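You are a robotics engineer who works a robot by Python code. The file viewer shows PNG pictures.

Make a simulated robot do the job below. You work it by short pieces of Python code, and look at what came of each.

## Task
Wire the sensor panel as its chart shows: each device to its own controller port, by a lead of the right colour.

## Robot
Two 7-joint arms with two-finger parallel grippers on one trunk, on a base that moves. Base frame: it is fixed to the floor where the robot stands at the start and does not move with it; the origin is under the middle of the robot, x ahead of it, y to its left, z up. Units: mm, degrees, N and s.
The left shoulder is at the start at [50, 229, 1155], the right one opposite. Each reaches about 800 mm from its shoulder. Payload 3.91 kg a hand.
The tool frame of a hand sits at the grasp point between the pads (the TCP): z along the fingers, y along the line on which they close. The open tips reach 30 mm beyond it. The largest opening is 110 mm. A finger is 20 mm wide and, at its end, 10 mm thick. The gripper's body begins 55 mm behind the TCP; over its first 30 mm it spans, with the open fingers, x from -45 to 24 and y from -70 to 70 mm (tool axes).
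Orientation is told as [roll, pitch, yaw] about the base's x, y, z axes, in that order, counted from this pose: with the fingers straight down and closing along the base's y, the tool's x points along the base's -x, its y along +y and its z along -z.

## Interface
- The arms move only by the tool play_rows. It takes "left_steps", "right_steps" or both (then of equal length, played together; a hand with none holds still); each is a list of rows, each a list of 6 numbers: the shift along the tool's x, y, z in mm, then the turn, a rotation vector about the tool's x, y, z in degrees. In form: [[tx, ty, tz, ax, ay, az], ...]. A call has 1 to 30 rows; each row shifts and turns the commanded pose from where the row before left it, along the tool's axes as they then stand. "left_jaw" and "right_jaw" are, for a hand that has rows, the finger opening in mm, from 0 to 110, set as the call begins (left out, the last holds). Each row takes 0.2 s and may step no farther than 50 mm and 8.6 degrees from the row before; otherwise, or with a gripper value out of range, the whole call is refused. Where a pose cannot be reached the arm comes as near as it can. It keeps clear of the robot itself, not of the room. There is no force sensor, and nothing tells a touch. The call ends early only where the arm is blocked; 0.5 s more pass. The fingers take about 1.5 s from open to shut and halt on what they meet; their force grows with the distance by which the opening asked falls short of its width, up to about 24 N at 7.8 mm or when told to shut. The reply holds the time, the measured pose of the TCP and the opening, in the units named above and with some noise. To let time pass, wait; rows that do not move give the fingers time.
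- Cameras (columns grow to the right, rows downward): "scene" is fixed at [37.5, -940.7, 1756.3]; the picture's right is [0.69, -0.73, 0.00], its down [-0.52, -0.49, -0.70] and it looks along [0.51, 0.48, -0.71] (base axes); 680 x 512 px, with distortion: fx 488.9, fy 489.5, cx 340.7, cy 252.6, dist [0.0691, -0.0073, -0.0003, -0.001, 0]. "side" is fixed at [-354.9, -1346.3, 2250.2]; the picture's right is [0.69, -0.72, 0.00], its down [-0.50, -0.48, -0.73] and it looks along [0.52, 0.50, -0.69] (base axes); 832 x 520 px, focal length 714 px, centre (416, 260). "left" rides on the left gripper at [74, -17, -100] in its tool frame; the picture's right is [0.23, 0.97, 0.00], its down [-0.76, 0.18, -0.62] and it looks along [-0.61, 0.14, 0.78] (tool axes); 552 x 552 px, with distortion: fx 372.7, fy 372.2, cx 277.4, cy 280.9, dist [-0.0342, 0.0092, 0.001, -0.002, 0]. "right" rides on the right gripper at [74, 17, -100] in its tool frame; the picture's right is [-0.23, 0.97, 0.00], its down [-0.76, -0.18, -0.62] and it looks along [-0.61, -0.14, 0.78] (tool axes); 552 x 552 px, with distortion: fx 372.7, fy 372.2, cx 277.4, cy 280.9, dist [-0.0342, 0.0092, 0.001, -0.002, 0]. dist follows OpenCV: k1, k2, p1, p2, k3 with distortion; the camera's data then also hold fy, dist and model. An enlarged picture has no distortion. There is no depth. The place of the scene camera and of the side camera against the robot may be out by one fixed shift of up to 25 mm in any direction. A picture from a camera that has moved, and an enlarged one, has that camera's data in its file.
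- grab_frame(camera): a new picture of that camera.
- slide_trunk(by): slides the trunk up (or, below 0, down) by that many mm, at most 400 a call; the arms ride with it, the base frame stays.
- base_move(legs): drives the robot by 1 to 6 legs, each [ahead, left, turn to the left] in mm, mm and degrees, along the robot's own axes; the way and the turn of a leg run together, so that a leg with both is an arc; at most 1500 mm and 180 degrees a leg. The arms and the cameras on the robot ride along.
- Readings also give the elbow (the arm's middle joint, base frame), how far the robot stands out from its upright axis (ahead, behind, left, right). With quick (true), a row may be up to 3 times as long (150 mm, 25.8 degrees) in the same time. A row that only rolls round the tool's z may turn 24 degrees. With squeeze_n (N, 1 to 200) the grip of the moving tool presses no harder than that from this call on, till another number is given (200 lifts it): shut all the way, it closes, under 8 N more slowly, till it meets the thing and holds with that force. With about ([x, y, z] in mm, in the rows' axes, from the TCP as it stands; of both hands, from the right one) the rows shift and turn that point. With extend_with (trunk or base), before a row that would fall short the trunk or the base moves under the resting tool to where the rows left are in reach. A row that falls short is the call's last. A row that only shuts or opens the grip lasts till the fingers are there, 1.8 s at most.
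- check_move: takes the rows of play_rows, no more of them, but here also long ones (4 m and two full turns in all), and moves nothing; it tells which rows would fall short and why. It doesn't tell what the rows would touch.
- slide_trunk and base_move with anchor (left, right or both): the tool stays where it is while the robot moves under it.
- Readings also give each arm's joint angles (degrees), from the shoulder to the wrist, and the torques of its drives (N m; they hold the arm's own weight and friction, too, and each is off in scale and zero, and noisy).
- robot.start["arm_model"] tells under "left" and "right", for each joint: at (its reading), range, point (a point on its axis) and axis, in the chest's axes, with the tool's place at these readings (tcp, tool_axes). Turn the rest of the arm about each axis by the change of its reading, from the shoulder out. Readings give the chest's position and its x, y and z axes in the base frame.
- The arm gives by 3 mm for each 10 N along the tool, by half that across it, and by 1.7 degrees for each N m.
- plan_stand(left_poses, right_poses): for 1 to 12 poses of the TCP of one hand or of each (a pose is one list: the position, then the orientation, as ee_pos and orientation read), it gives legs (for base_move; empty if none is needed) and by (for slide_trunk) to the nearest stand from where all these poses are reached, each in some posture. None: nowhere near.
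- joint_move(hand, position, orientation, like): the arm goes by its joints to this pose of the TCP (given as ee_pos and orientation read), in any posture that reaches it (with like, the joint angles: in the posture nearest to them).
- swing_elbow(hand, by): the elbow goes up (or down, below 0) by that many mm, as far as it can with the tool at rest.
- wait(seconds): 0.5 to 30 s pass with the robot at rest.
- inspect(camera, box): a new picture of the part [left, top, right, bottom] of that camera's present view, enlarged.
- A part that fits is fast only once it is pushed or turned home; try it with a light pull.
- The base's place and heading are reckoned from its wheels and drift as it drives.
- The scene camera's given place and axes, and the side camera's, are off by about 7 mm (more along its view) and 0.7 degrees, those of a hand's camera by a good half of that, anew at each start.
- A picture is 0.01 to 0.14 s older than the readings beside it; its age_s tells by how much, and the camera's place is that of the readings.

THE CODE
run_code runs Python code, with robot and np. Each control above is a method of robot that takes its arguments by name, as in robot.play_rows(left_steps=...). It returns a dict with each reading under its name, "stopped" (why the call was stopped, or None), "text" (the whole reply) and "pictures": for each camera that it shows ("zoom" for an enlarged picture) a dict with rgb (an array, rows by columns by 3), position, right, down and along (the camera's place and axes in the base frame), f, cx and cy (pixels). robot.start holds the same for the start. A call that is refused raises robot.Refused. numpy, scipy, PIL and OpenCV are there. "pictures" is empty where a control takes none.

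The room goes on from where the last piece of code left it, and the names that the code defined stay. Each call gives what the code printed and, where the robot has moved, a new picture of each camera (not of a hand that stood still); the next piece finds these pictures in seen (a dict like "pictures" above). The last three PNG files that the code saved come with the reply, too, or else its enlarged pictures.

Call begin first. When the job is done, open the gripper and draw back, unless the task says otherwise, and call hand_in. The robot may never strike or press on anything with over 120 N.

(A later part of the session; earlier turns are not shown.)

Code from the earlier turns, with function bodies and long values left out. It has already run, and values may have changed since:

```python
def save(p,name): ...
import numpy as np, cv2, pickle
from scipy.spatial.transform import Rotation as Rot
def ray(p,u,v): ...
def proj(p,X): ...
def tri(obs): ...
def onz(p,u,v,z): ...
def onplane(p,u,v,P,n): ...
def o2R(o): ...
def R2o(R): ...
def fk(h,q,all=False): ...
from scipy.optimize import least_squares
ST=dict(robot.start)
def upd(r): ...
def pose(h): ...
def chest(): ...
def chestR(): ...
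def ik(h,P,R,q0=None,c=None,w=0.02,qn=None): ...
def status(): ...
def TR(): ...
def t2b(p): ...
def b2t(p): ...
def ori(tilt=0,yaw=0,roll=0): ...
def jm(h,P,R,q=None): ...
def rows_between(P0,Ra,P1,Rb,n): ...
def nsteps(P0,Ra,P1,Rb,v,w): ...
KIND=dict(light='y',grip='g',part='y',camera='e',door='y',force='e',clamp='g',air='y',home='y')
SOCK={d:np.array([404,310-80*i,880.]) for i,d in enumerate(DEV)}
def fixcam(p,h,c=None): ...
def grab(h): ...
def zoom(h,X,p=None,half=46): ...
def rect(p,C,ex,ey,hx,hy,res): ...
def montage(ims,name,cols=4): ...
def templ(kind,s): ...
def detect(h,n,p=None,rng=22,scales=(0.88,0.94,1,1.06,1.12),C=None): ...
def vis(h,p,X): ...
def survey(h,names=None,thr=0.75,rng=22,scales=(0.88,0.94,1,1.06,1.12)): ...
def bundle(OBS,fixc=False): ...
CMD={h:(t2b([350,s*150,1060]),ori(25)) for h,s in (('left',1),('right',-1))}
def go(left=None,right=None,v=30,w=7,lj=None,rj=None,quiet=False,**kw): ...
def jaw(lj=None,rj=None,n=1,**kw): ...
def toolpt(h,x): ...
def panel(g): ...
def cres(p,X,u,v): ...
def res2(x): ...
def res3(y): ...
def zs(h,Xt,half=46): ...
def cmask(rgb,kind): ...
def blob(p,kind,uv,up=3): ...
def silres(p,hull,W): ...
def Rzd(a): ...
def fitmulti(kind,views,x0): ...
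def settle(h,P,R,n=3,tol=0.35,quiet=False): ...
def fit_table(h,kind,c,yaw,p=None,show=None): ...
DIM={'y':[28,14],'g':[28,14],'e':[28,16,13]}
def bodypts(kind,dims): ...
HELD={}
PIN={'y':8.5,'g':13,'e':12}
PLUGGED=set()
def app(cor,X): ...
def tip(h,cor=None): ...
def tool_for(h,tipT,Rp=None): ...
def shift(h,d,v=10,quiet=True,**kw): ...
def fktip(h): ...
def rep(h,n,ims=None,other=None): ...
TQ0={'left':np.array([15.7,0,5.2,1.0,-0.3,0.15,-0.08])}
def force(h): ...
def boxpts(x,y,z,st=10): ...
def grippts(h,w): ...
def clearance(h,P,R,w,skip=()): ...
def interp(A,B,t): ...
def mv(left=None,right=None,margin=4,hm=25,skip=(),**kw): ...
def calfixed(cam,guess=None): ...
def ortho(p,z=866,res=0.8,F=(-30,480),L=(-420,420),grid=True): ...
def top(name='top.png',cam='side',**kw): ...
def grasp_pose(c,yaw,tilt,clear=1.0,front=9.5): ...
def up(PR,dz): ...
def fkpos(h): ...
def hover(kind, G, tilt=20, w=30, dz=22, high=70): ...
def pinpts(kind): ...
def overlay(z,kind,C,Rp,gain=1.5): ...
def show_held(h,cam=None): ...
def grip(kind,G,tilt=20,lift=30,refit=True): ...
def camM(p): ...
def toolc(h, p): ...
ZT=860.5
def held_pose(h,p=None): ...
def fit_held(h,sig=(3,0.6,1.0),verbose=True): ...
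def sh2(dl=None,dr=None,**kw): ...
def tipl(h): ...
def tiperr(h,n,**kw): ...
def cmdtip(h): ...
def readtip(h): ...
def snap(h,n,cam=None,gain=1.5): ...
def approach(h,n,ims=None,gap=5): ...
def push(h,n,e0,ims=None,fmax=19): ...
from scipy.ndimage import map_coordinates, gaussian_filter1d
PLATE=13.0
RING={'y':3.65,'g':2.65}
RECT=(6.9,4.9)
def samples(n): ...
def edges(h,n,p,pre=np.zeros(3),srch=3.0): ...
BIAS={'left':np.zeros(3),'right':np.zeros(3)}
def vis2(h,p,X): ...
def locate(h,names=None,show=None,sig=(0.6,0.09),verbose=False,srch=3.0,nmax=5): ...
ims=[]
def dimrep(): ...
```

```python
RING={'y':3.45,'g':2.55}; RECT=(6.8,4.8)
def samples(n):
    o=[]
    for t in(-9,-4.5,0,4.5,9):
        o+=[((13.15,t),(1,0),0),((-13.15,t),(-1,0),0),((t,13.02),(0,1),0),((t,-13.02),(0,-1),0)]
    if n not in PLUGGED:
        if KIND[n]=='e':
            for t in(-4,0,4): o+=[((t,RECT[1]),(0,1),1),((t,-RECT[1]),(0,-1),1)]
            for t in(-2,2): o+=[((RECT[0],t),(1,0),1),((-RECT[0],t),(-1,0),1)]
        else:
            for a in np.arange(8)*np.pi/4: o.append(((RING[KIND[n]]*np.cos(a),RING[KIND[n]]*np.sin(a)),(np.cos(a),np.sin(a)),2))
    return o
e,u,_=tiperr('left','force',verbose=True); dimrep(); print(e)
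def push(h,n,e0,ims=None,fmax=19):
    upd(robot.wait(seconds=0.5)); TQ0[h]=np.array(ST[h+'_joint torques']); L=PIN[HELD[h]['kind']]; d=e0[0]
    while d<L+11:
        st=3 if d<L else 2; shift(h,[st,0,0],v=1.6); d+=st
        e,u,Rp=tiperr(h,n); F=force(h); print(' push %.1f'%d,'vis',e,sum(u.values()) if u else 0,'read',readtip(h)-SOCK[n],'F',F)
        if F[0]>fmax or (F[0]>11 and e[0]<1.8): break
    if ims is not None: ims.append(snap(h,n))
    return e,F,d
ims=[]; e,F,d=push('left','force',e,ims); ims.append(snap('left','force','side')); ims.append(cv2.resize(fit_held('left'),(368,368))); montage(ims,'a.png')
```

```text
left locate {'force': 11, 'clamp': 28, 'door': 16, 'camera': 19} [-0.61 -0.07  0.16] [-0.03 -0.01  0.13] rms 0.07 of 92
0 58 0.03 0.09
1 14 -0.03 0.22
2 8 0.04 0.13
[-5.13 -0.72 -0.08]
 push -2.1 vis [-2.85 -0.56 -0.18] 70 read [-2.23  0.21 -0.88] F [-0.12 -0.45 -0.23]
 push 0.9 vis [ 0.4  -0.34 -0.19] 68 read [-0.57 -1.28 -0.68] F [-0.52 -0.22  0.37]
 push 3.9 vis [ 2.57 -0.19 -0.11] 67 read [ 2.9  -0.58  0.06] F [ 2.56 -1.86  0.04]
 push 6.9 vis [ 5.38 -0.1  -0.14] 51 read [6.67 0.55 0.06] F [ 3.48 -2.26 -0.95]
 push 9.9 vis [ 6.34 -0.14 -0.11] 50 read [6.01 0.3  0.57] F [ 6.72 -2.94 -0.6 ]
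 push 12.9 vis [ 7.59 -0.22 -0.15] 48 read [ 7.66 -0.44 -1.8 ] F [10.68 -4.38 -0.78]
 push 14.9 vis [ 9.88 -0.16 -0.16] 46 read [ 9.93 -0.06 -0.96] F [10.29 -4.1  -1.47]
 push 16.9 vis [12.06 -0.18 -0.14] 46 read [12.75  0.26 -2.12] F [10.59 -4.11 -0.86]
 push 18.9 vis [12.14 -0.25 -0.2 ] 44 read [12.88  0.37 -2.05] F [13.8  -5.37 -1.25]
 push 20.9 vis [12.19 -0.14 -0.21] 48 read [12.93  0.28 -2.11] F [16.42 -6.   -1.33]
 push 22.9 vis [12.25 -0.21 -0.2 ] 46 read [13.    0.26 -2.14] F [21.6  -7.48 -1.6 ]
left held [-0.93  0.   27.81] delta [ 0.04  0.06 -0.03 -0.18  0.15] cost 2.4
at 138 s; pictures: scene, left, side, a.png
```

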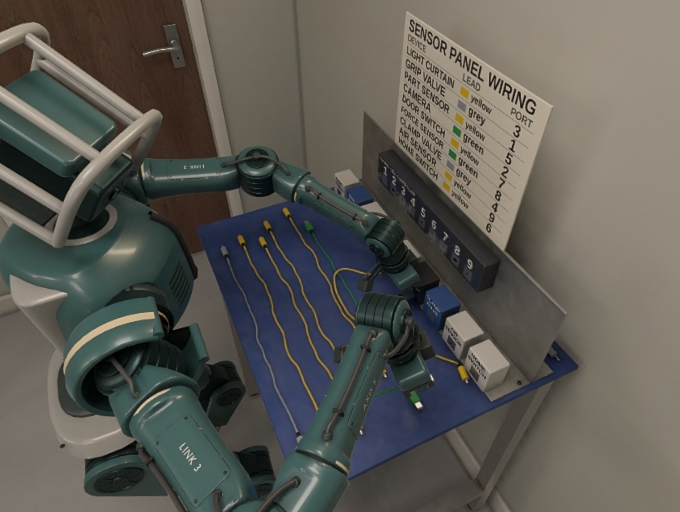

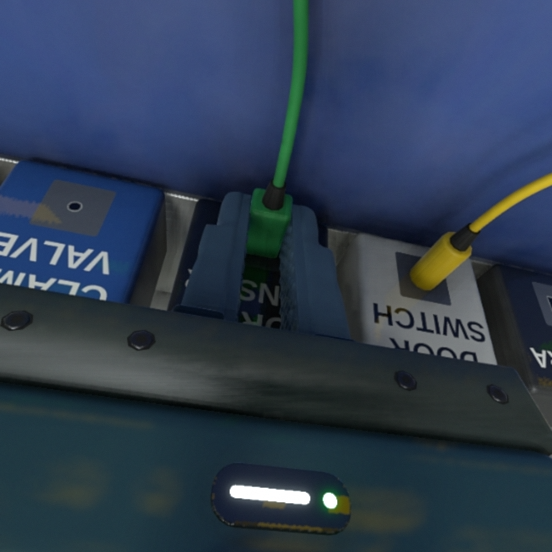

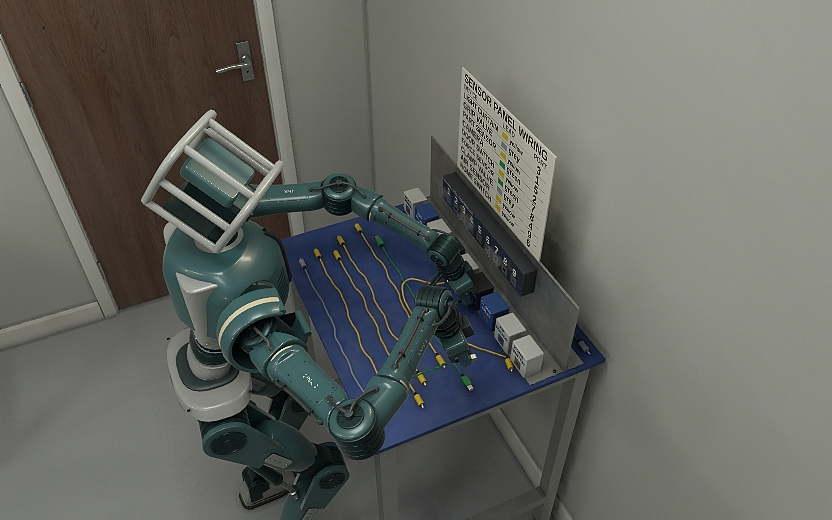

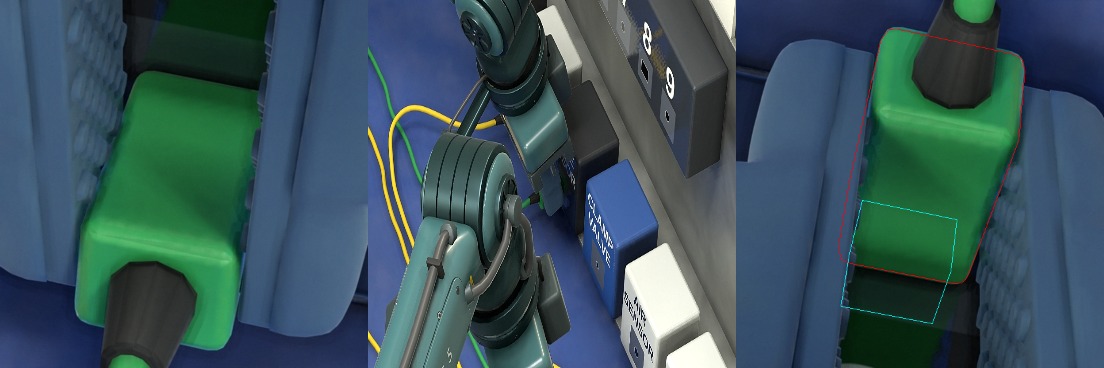

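```python
def finish(h,n,e,d,pull=3.5,w=27):
    # d: commanded depth; relax, light pull, press again, open
    L=e[0]; shift(h,[L-d-pull,0,0],v=3); e1,u,_=tiperr(h,n); F1=force(h); print(' pull: depth',e1,'F',F1)
    shift(h,[pull+5,0,0],v=2.5); e2,u,_=tiperr(h,n); print(' press: depth',e2,'F',force(h))
    shift(h,[-4,0,0],v=3)
    if e1[0]<L-0.8 or e2[0]<PIN[HELD[h]['kind']]-0.8: print('NOT FAST?'); return False
    jaw(**{h[0]+'j':w}); PLUGGED.add(n); HELD.pop(h)
    shift(h,[-6,0,18],v=6); shift(h,[-15,0,25],v=12); return True
if finish('left','force',e,d):
    mv(left=(t2b([270,40,1040]),ori(20,0)),v=20)
    mv(left=(t2b([240,200,1080]),ori(20,0)),right=(t2b([290,-200,1060]),ori(20,0)),v=20)
    ims=[cv2.resize(fit_held('right'),(368,368))]
    mv(right=tool_for('right',SOCK['p8']-[60,0,-5]),v=20)
    e=approach('right','p8',ims); montage(ims,'a.png'); status()
```

```text
pull: depth [12.09  0.05  0.04] F [-7.04  0.33  2.08]
 press: depth [12.15  0.01 -0.12] F [ 8.63 -3.15  1.19]
widths 26.8 14.9
left at [ 270.68   39.57 1041.5 ] err [ 0.68 -0.43  1.5 ] [-0.28 -0.2   0.6 ] w 26.8
left at [ 241.57  199.71 1078.8 ] err [ 1.57 -0.29 -1.2 ] [-0.38 -0.2  -0.03] w 26.8
right at [ 290.62 -197.87 1060.9 ] err [0.62 2.13 0.9 ] [ 0.09 -0.2  -0.06] w 14.9
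right held [-0.27 -0.13 28.08] delta [-0.18  0.14  0.09 -0.14  0.05] cost 2.9
right at [ 349.18 -128.75 1043.5 ] err [-0.05  3.15  0.23] [ 0.   -0.21  0.25] w 14.9
right locate {'p8': 11, 'p7': 18, 'p9': 6, 'p6': 18, 'clamp': 19} [-0.6  -0.04 -0.3 ] [-0.02 -0.02  0.02] rms 0.09 of 111
 far [-22.6    0.54  -0.07] ang [ 0.11 -0.25  0.11]
 near [-5.01 -0.06 -0.12] {'p8': 6, 'p7': 18, 'p9': 12, 'p6': 21, 'clamp': 18} cmd [-4.4  -0.38  0.05]
left [ 636.5 -234.8 1078.8] [ -0.3 -20.2 -21.4] w 26.8 q [ 114.7   49.3 -100.2  114.3   90.   -82.3   64.6] elb [ 527.9   85.9 1244.3]
right [ 665.1 -601.5 1037.6] [  0.1 -19.8 -21.4] w 14.9 q [ 102.4   24.5 -100.1   70.6   87.8  -75.3   47. ] elb [ 322.3 -682.6 1216.8]
t 151.2 base [134.4, -241.9, -21.4] chest [134.0, -243.9, 1156.5] [647.0, 295.0, 515.0, 408.0] [-375.0, 128.0]
at 151 s; pictures: scene, right, left, side, a.png
```

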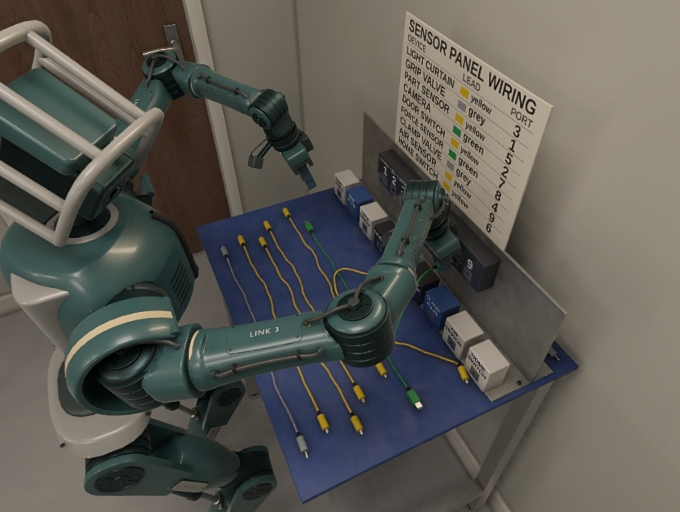

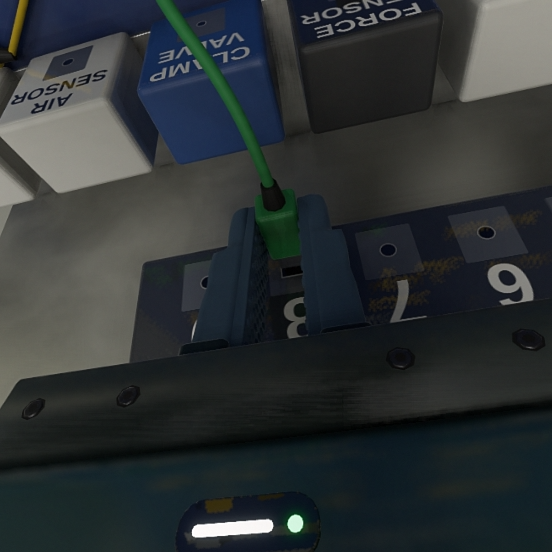

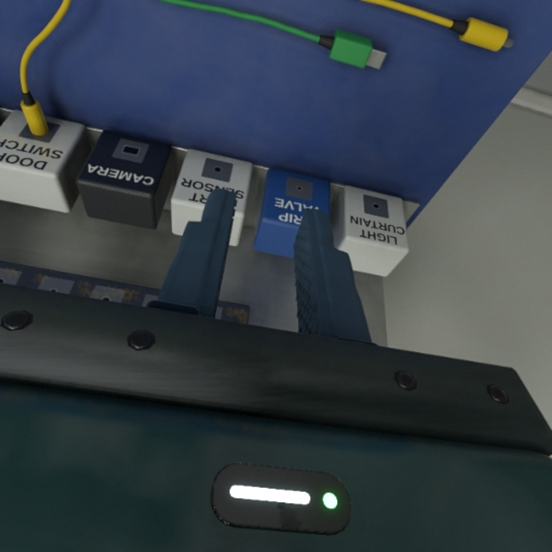

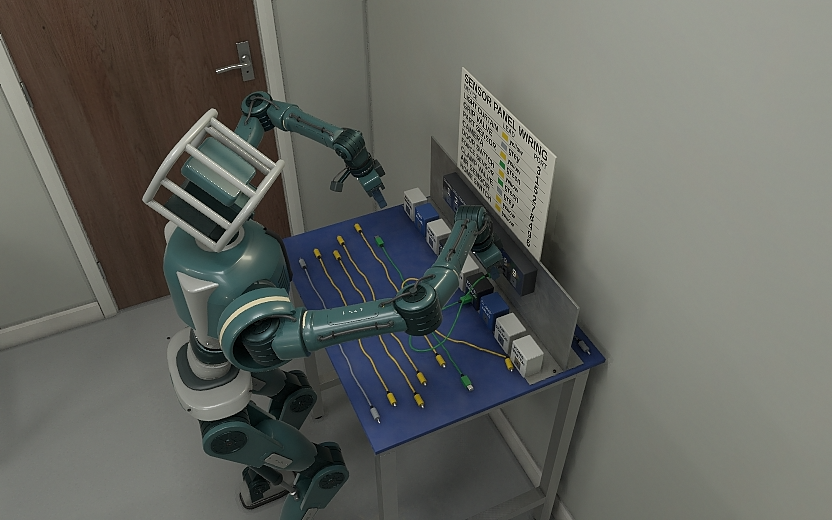

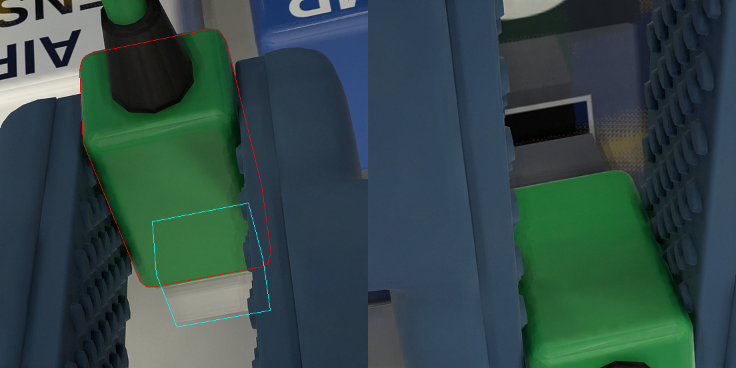

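```python
ims=[]; e,F,d=push('right','p8',e,ims)
if e[0]>11.3 and finish('right','p8',e,d,pull=2.5):
    mv(right=(t2b([330,-170,1130]),ori(20,0)),v=20)
    mv(right=(t2b([250,-330,1130]),ori(20,-20)),v=25)
    ims+=[snap('right','p8','side'),snap('right','force','side')]
montage(ims,'a.png'); z=top('b.png','side')
```

```text
push -2.0 vis [-2.03  0.   -0.09] 72 read [-2.37 -0.49 -1.1 ] F [ 0.44  0.43 -0.88]
 push 1.0 vis [1.28 0.56 0.52] 69 read [0.97 0.23 0.3 ] F [ 0.12  0.35 -0.61]
 push 4.0 vis [ 3.38 -0.   -0.13] 67 read [ 2.4   0.77 -0.55] F [2.07 0.53 1.38]
 push 7.0 vis [ 6.12  0.09 -0.27] 74 read [ 6.49  0.29 -0.95] F [ 2.83  0.51 -0.04]
 push 10.0 vis [ 7.37  0.11 -0.19] 77 read [ 7.68  1.06 -0.38] F [5.55 0.88 0.7 ]
 push 13.0 vis [ 8.32  0.14 -0.17] 78 read [ 6.91 -0.02 -0.7 ] F [8.52 0.48 0.83]
 push 15.0 vis [11.64  0.14 -0.26] 77 read [11.41  0.58 -0.4 ] F [7.36 0.94 1.06]
 push 17.0 vis [12.74  0.15 -0.29] 79 read [13.56  0.57 -1.4 ] F [7.65 0.77 0.92]
 push 19.0 vis [12.99  0.16 -0.33] 76 read [13.75  0.68 -1.42] F [10.99  1.38  1.44]
 push 21.0 vis [13.09  0.14 -0.38] 67 read [13.69  0.55 -1.47] F [15.02  0.5   1.81]
 push 23.0 vis [13.05  0.17 -0.4 ] 75 read [12.15  0.6   0.01] F [19.21  0.59  2.03]
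 pull: depth [13.02  0.16 -0.23] F [-3.56  0.09  1.53]
 press: depth [12.98  0.14 -0.25] F [8.57 0.65 2.19]
widths 26.8 27.2
right at [ 329.49 -169.46 1130.  ] err [-0.51  0.54  0.  ] [0.28 0.   0.31] w 27.2
right at [ 250.49 -330.9  1128.6 ] err [ 0.49 -0.9  -1.4 ] [ 0.09 -0.03  0.04] w 27.2
at 169 s; pictures: scene, right, side, a.png, b.png
```

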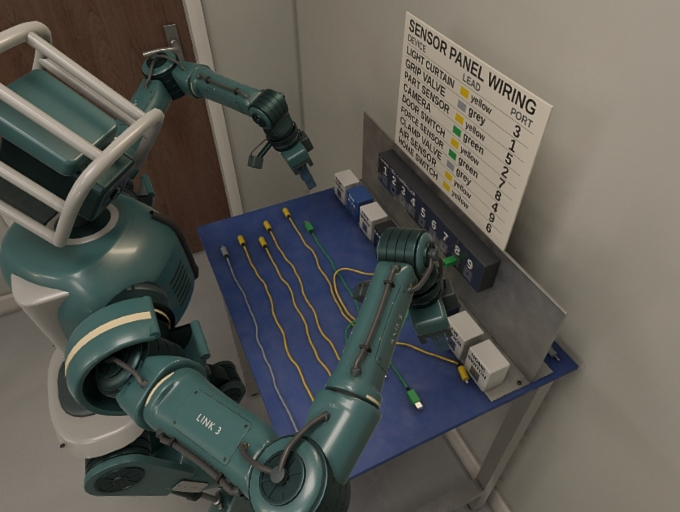

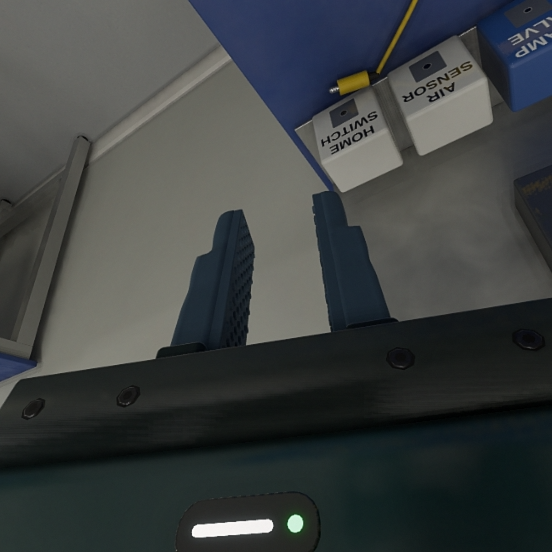

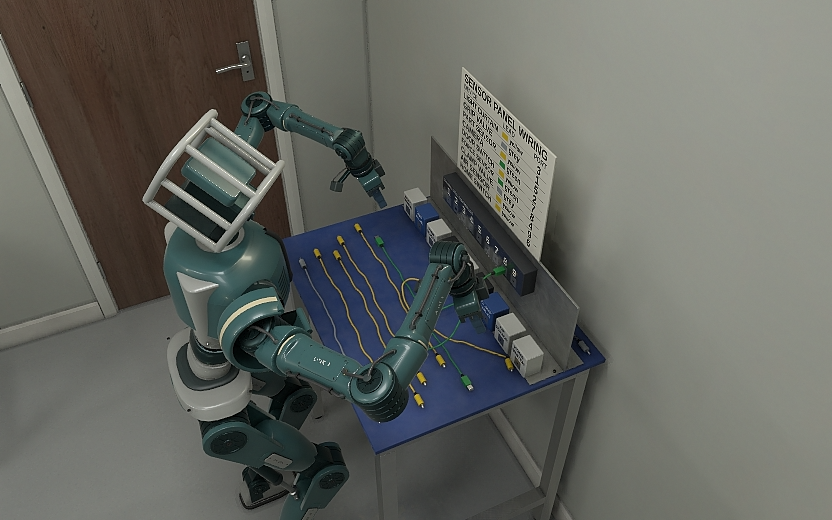

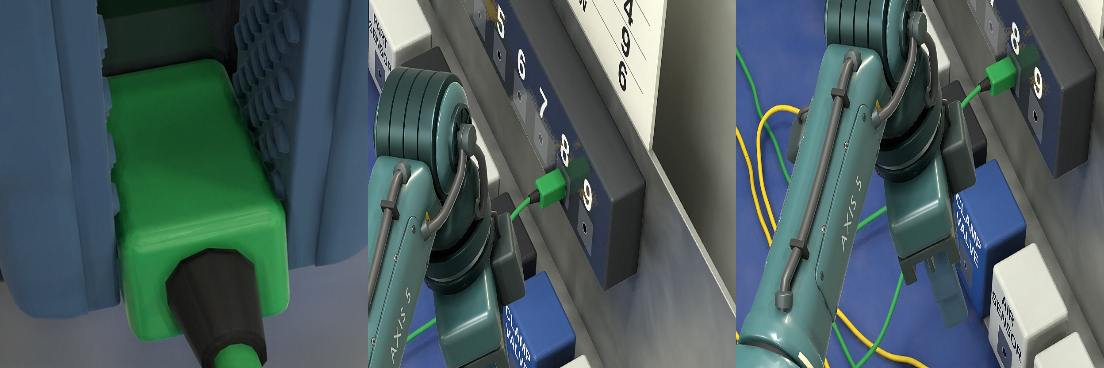

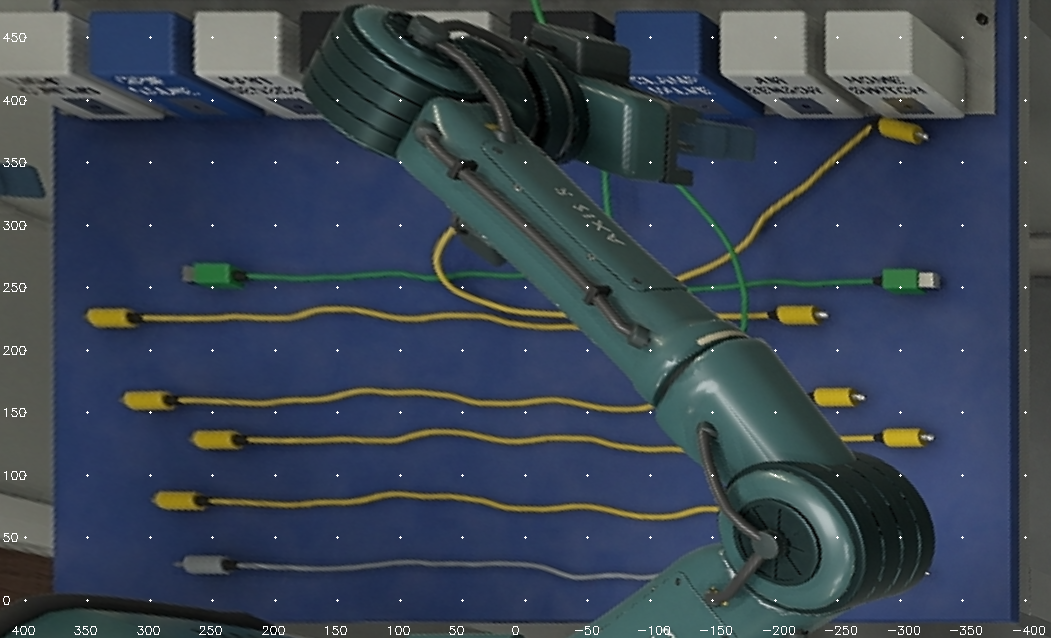

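```python
def fusecam(h,z):
    # z: corrected picture; shift it by the share of the TCP reading
    return z
def grip(kind,G,tilt=20,lift=30,refit=True):
    T={}
    for h,c in G.items():
        P,R=grasp_pose(c[:2],c[2],tilt); Pc,_=toolc(h,grab(h)); off=CMD[h][0]-Pc; off[2]=0.4*(CMD[h][0]-0.5*(Pc+pose(h)[0]))[2]; T[h]=(P+off,R)
    go(**{h:up(t,5) for h,t in T.items()},v=8,quiet=True); go(**T,v=4)
    for h,c in G.items():
        if refit: c,im=fit_table(h,kind,c[:2],c[2])
        P,R=toolc(h,grab(h)); dz=0.4*(pose(h)[0]-P)[2]
        C=R.T@(t2b([c[0],c[1],ZT+DIM[kind][-1]/2-dz])-P); print(h,'plug in tool',C,'dz',dz)
        C[1]=0; x=R.T@TR()@Rzd(c[2])[:,0]; x[1]=0; x/=np.linalg.norm(x); y=np.array([0,1.,0])
        HELD[h]=dict(kind=kind,c=C,R=np.stack([x,y,np.cross(x,y)],1))
    jaw(**{h[0]+'j':0 for h in G}); upd(robot.wait(seconds=0.5))
    go(**{h:up(CMD[h],lift) for h in G},v=10,quiet=True)
    montage([fit_held(h) for h in G],'b.png',2)
mv(left=(t2b([250,240,1020]),ori(20,80)),right=(t2b([250,-310,1020]),ori(20,-80)))
G=hover('e',{'left':(261,247,90),'right':(256,-302,-90)})
assert all(abs(abs(c[2])-90)<6 for c in G.values())
grip('e',G)
```

```text
left at [ 250.54  237.35 1020.5 ] err [ 0.54 -2.65  0.5 ] [-0.31 -0.04  0.37] w 26.8
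right at [ 251.02 -309.71 1019.5 ] err [ 1.02  0.29 -0.5 ] [-0.11  0.08  0.07] w 27.2
left at [261.04 235.28 914.8 ] err [ 0.04 -1.57 -0.31] [-0.1  -0.    0.21] w 29.8
right at [ 255.13 -291.84  914.8 ] err [-0.87  0.   -0.31] [0.1  0.   0.31] w 30.1
left plug [258.84 244.2   89.56] rms 0.13
right plug [ 253.52 -305.91  -90.73] rms 0.13
left at [258.6  232.48 893.2 ] err [ 0.13 -2.54  0.12] [-0.2   0.    0.15] w 29.8
right at [ 254.94 -294.61  894.1 ] err [-0.26  0.26  0.83] [ 0.1  -0.    0.03] w 30.1
left plug [258.22 243.09  89.78] rms 0.22
left plug in tool [-0.43  0.58 27.48] dz 0.3214860291500372
right plug [ 255.11 -303.87  -90.85] rms 0.21
right plug in tool [ 0.64 -0.35 27.56] dz 0.6570344025880787
widths 14.9 15.0
left held [-1.1  -0.03 28.1 ] delta [ 0.84 -0.03 -0.35  0.59 -0.11] cost 3.3
right held [-0.15 -0.13 27.91] delta [ 0.86 -0.13 -0.06  0.23 -0.19] cost 4.5
at 178 s; pictures: scene, right, left, side, a.png, b.png
```

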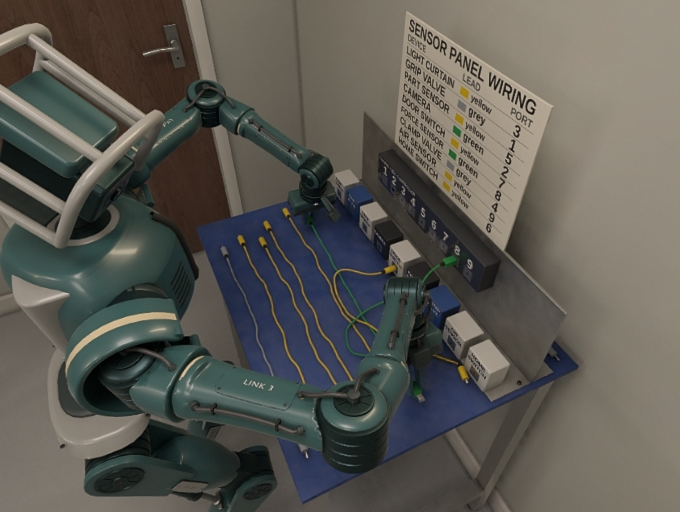

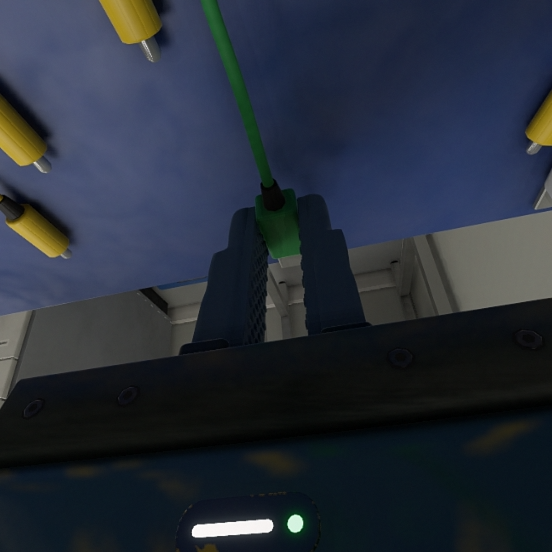

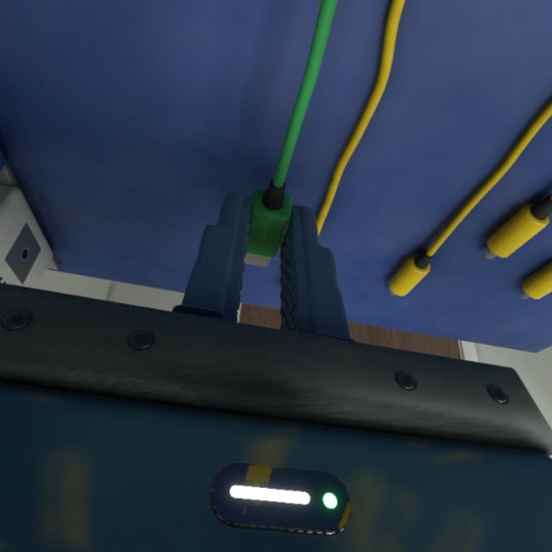

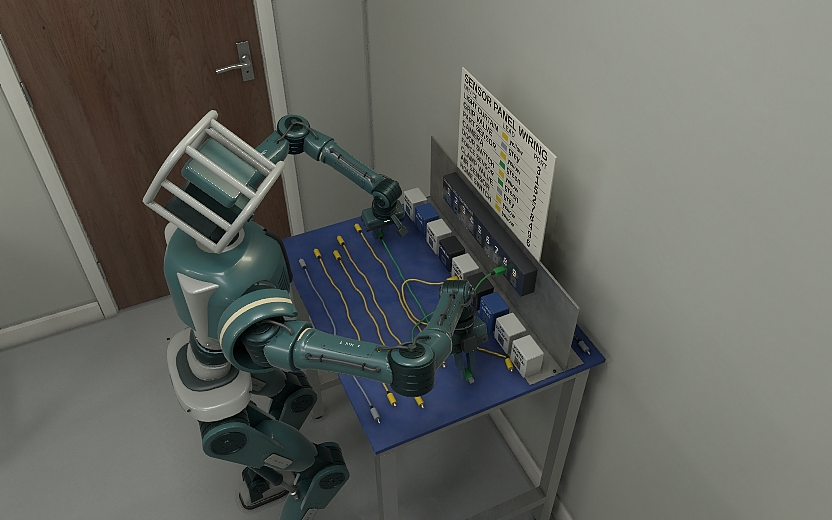

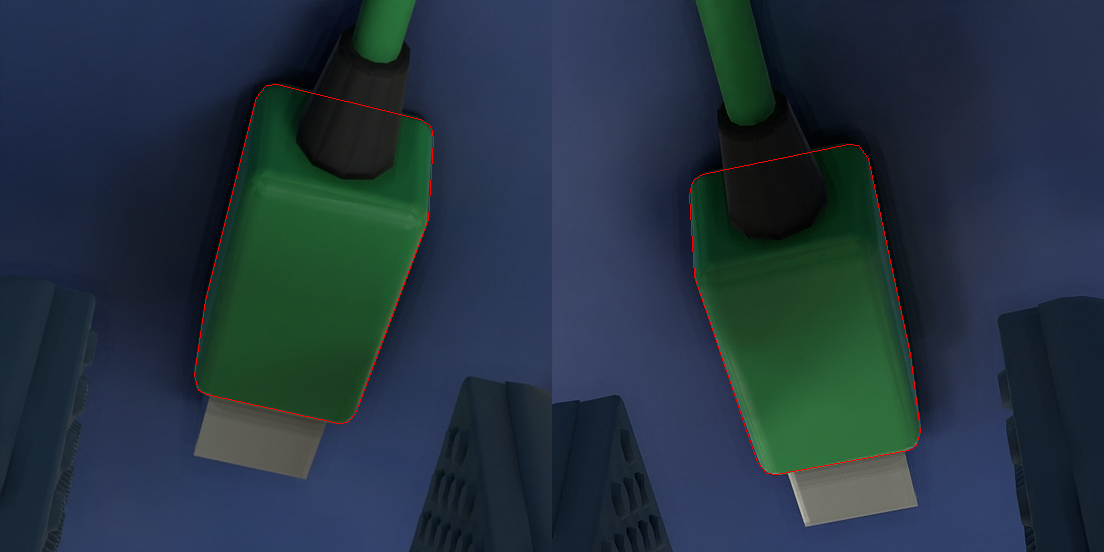

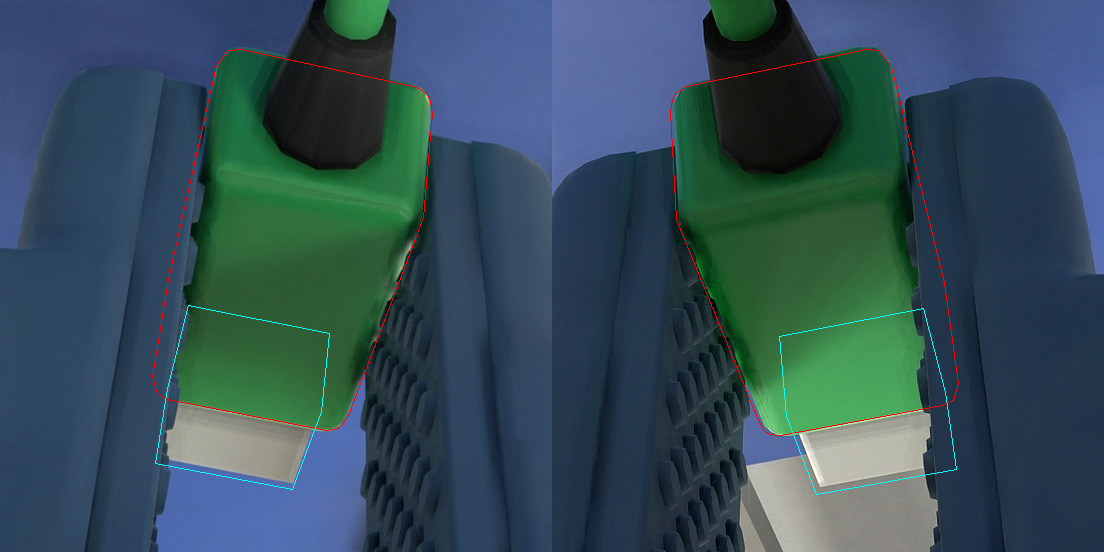

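```python
sh2([0,0,15],[0,0,15],v=12,quiet=True)
sh2([-160,0,5],[-160,0,5],v=15)
z=top('a.png','scene'); status()
```

```text
left at [100.72 232.98 943.4 ] err [ 2.26 -2.04  0.32] [-0.2   0.    0.15] w 14.9
right at [  94.76 -294.27  944.3 ] err [-0.44  0.6   1.03] [ 0.2  -0.   -0.07] w 15.0
left [ 517.6 -151.7  943.4] [  0.  -19.8  68.1] w 14.9 q [  96.    49.2 -103.5  132.4   84.2 -100.4  172.4] elb [ 544.    80.6 1170.6]
right [ 317.9 -639.7  944.3] [   0.   -19.8 -112.4] w 15.0 q [ 105.7   65.6 -114.9  135.5   80.2  -96.7  160.2] elb [ 129.1 -782.5 1185.7]
t 181.6 base [134.4, -241.8, -21.4] chest [135.0, -244.6, 1154.6] [379.0, 295.0, 515.0, 568.0] [-375.0, 128.0]
at 182 s; pictures: scene, right, left, side, a.png
```

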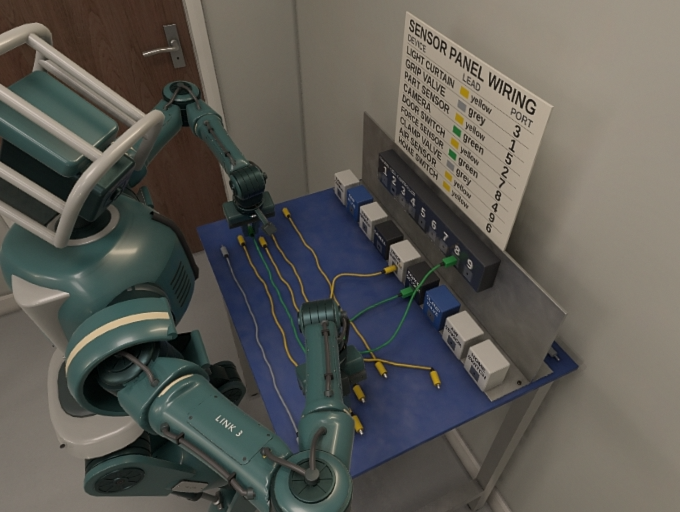

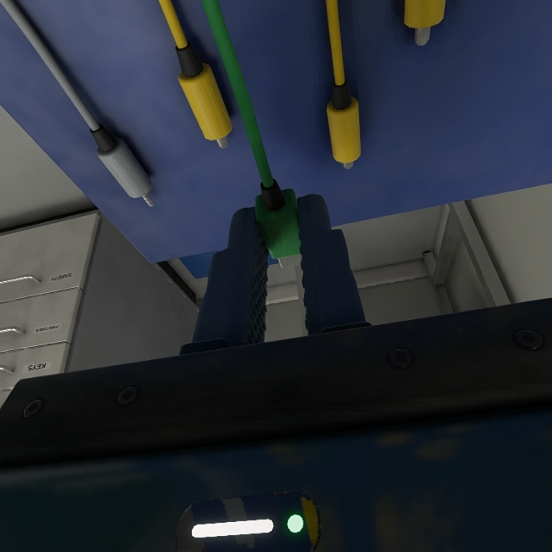

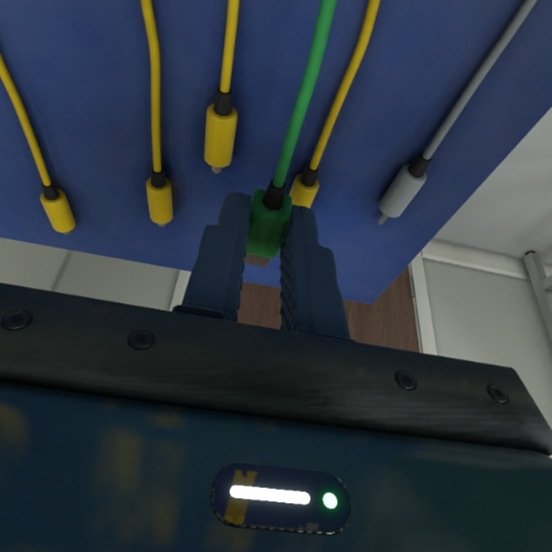

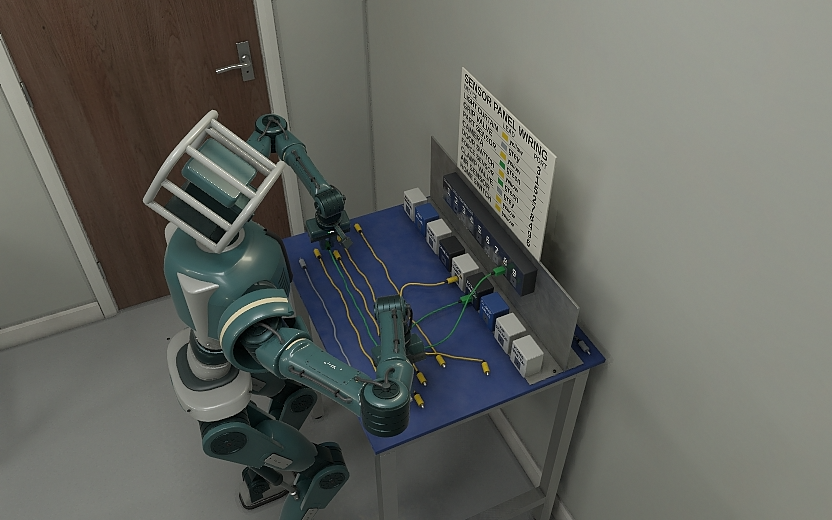

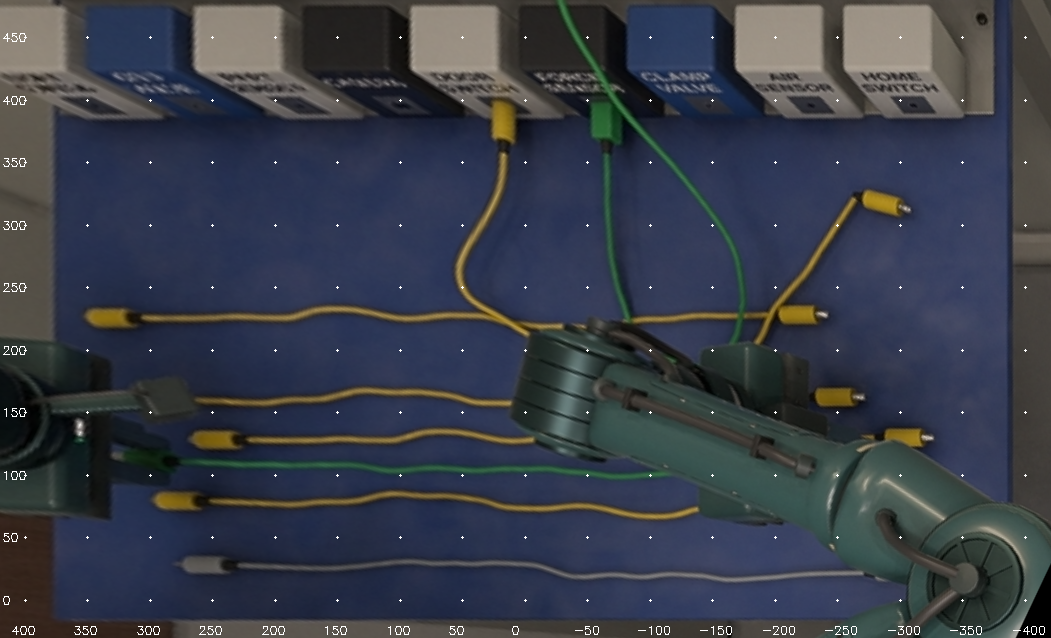

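```python
mv(left=(t2b([105,225,1000]),ori(20,75)),right=(t2b([100,-285,1000]),ori(20,-75)),v=15)
for h in('left','right'):
    r=upd(robot.swing_elbow(hand=h,by=-100))
status()
r=robot.inspect(camera='scene',box=[270,230,470,420]); save(r['pictures']['zoom'],'a.png')
```

```text
left at [107.74 222.85 999.4 ] err [ 2.74 -2.15 -0.6 ] [-0.22 -0.04  0.27] w 14.9
right at [  99.31 -283.76  999.8 ] err [-0.69  1.24 -0.2 ] [-0.22  0.04  0.37] w 15.0
left [ 519.7 -164.7 1001.1] [ -0.1 -19.8  53.8] w 14.9 q [  92.4   48.4  -80.4  133.3   91.8 -115.6  158.5] elb [ 549.    77.9 1139.5]
right [ 327.3 -631.4 1001.2] [ -0.1 -20.2 -96.5] w 15.0 q [  96.3   66.5  -84.1  137.4   88.6 -112.6  143.8] elb [ 130.4 -786.3 1143.4]
t 185.9 base [134.4, -241.9, -21.4] chest [134.0, -243.8, 1126.6] [385.0, 295.0, 510.0, 563.0] [-375.0, 128.0]
at 186 s; pictures: scene, right, left, side, a.png
```

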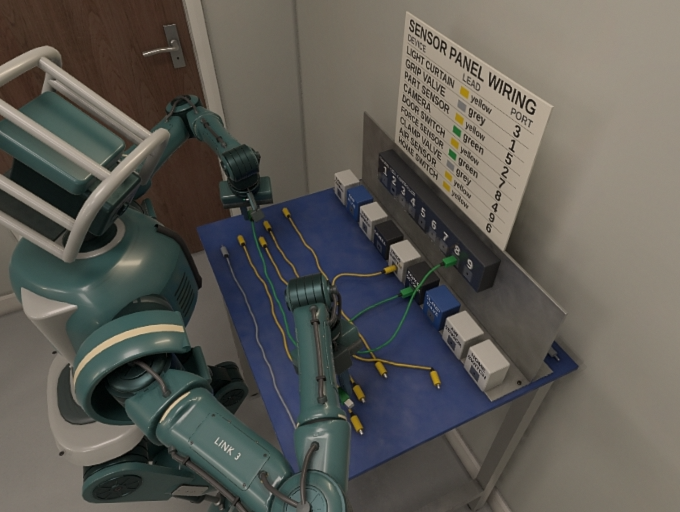

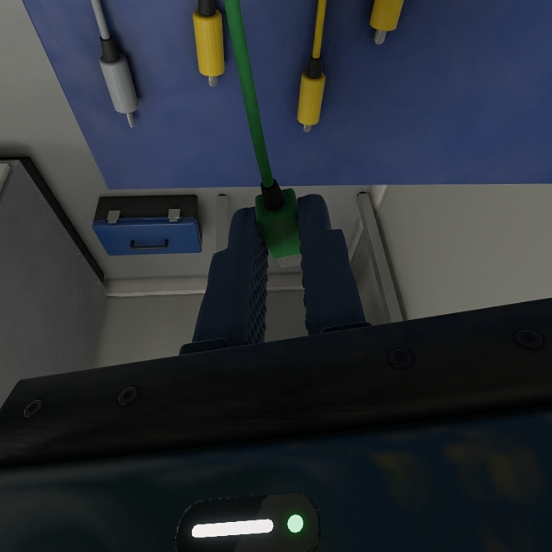

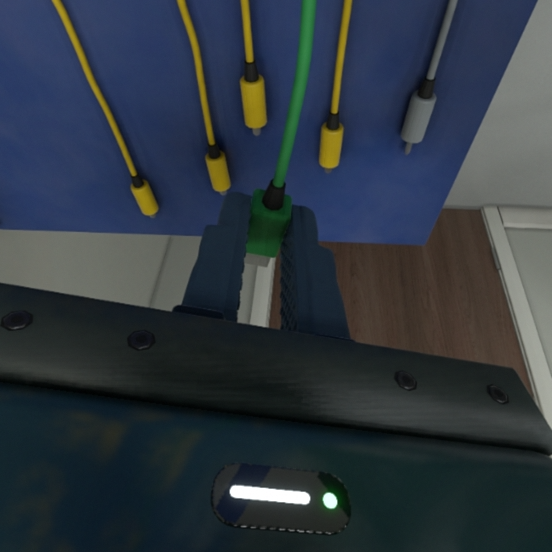

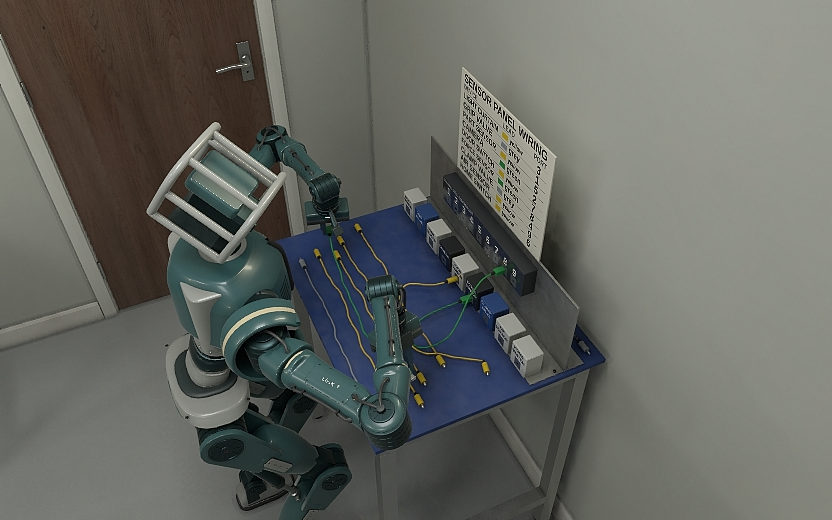

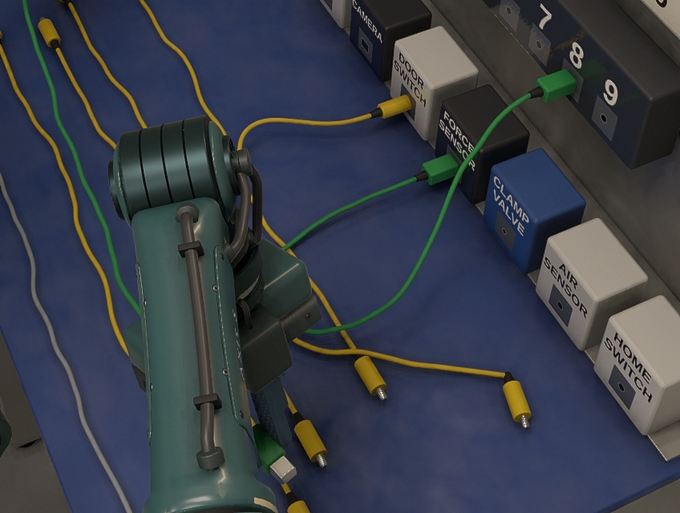

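```python
mv(left=(t2b([160,250,1090]),ori(20,45)),right=(t2b([160,-200,1090]),ori(20,-45)),v=20,quiet=True)
mv(left=(t2b([210,330,1080]),ori(20,10)),right=(t2b([230,30,1070]),ori(20,0)),v=20)
status()
mv(right=tool_for('right',SOCK['camera']-[60,0,-40]),left=(t2b([210,350,1050]),ori(20,10)),v=20)
ims=[cv2.resize(fit_held('right'),(368,368))]
e=approach('right','camera',ims); montage(ims,'a.png'); status()
```

```text
left at [ 211.27  327.53 1080.3 ] err [ 1.27 -2.47  0.3 ] [-0.    0.    0.21] w 14.9
right at [ 229.58   31.47 1069.2 ] err [-0.42  1.47 -0.8 ] [0.28 0.   0.31] w 15.0
left [ 655.2 -104.5 1080.3] [  0.  -20.  -11.4] w 14.9 q [109.4  70.7 -89.7 117.6  87.7 -92.4  56.2] elb [ 475.1  175.2 1185.3]
right [ 563.2 -386.5 1069.2] [  0.3 -20.  -21.4] w 15.0 q [109.5  12.3 -92.3  97.6  89.2 -87.4  85.5] elb [ 351.  -622.4 1244.8]
t 191.0 base [134.4, -241.9, -21.4] chest [133.7, -244.3, 1143.0] [473.0, 295.0, 577.0, 325.0] [-363.0, 140.0]
left at [ 210.84  347.36 1049.4 ] err [ 0.84 -2.64 -0.6 ] [-0.    0.    0.21] w 14.9
right at [287.4   80.19 952.7 ] err [-1.79  0.09 -0.37] [0.19 0.26 0.09] w 15.0
right held [-0.28  0.   28.18] delta [ 0.21  0.14 -0.21  0.21  0.04] cost 3.2
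right locate {'camera': 17, 'part': 26, 'door': 17, 'force': 15} [-0.48  0.25 -0.08] [-0.01  0.01 -0.04] rms 0.06 of 83
 far [-24.06   1.33  -0.1 ] ang [ 0.04 -0.05  0.09]
 near [-4.14 -0.1   0.51] {'camera': 8, 'part': 26, 'door': 16, 'force': 10} cmd [-2.94 -0.93  0.07]
left [ 662.4  -84.5 1049.3] [  0.  -20.  -11.4] w 14.9 q [105.2  74.8 -91.9 118.9  83.6 -87.4  53.8] elb [ 462.3  191.2 1177. ]
right [ 688.3 -383.3  913.9] [  0.  -20.3 -21.5] w 15.0 q [  90.2   -4.  -102.7   61.7   76.8  -71.1   70.3] elb [ 400.8 -549.2 1144.7]
t 196.0 base [134.4, -241.9, -21.4] chest [134.2, -242.6, 1150.2] [588.0, 295.0, 586.0, 295.0] [-371.0, 132.0]
at 196 s; pictures: scene, right, left, side, a.png
```

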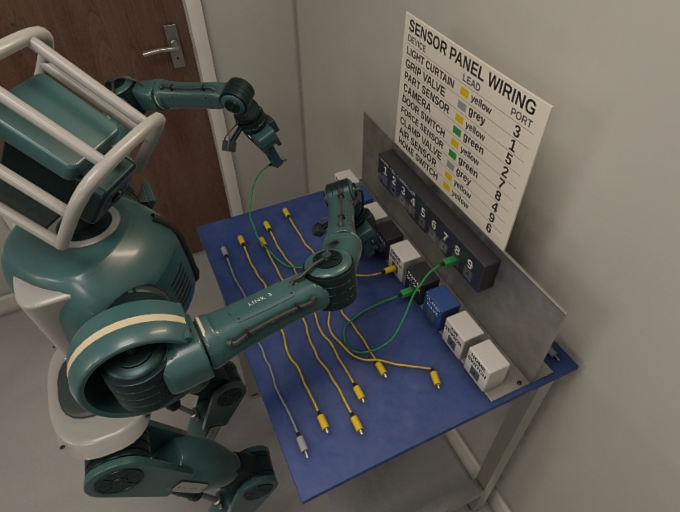

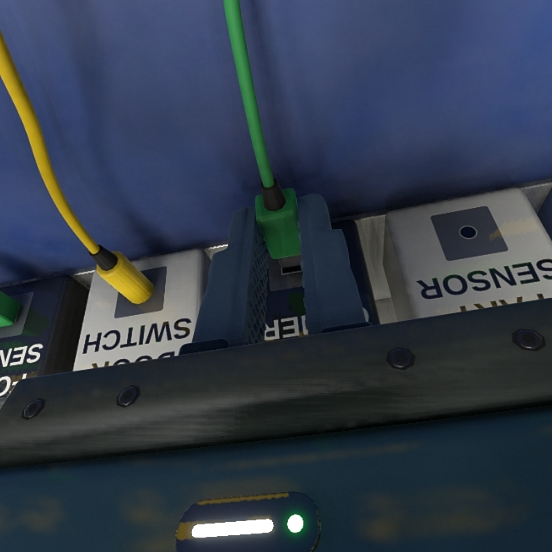

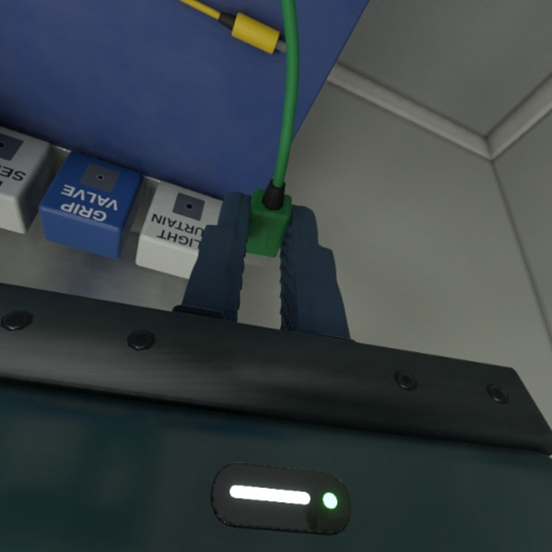

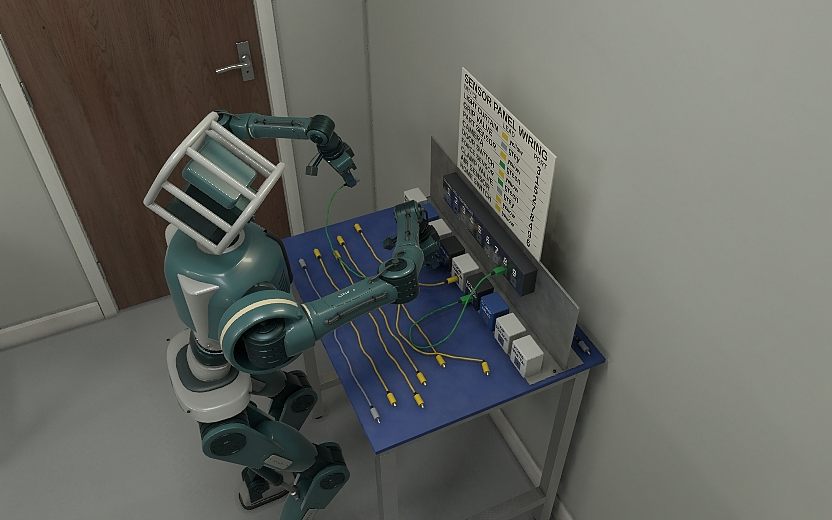

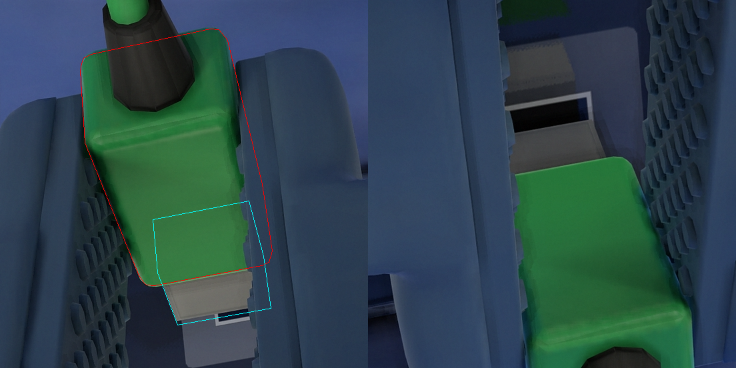

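```python
ims=[]; e,F,d=push('right','camera',e,ims)
assert e[0]>11.3 and finish('right','camera',e,d,pull=2.5)
mv(right=(t2b([270,20,1060]),ori(20,0)),v=20,quiet=True)
mv(right=(t2b([230,-200,1120]),ori(20,0)),left=(t2b([290,200,1060]),ori(20,0)),v=20,quiet=True)
mv(left=tool_for('left',SOCK['p2']-[60,0,-5]),v=20,quiet=True)
ims.append(cv2.resize(fit_held('left'),(368,368)))
e=approach('left','p2',ims); montage(ims,'a.png')
```

```text
push -1.1 vis [-1.47  0.24  0.44] 47 read [-0.88  0.67 -0.59] F [ 0.21  0.34 -0.35]
 push 1.9 vis [ 1.28  0.39 -0.17] 49 read [ 0.76  0.25 -1.71] F [0.86 0.27 0.48]
 push 4.9 vis [ 3.41  0.3  -0.16] 51 read [ 3.23  1.4  -0.81] F [ 3.83  0.18 -0.56]
 push 7.9 vis [ 5.87  0.26 -0.16] 50 read [ 5.22 -0.   -0.57] F [ 4.95  0.56 -1.02]
 push 10.9 vis [ 6.68  0.31 -0.16] 49 read [ 6.71  0.62 -0.1 ] F [ 7.3   0.99 -1.04]
 push 13.9 vis [ 8.06  0.3  -0.18] 47 read [ 7.92  0.76 -0.31] F [11.96  1.32 -2.1 ]
 push 15.9 vis [11.02  0.3  -0.19] 47 read [11.17  0.78 -0.35] F [9.22 1.5  0.28]
 push 17.9 vis [12.28  0.36 -0.19] 48 read [11.33  0.63 -0.25] F [11.61  2.15  0.96]
 push 19.9 vis [12.28  0.36 -0.2 ] 48 read [11.33  0.63 -0.25] F [14.33  2.23 -0.57]
 push 21.9 vis [12.34  0.35 -0.26] 45 read [11.38  0.64 -0.34] F [17.02  2.9  -0.5 ]
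 push 23.9 vis [12.36  0.35 -0.26] 47 read [11.37  0.71 -0.38] F [20.49  3.35  1.57]
 pull: depth [12.26  0.3  -0.09] F [-3.37 -0.74  2.27]
 press: depth [12.28  0.39 -0.18] F [8.07 1.13 1.83]
widths 14.9 26.8
left held [-1.12 -0.07 28.27] delta [ 0.08 -0.04 -0.15 -0.01  0.1 ] cost 2.4
left locate {'p2': 13, 'p3': 14, 'p1': 8, 'p4': 22, 'part': 17} [-0.55 -0.44  0.18] [-0.12 -0.04 -0.  ] rms 0.09 of 115
 far [-20.47  -1.5    1.45] ang [-0.45 -0.03  0.12]
 near [-4.62 -0.71  0.39] {'p2': 7, 'p3': 23, 'p1': 15, 'p4': 23, 'part': 17} cmd [-6.53  1.05 -1.02]
 near [-5.45 -0.46  0.22] {'p2': 8, 'p1': 13, 'p3': 23, 'p4': 18, 'part': 18} cmd [-6.8   1.55 -1.29]
at 219 s; pictures: scene, right, left, side, a.png
```

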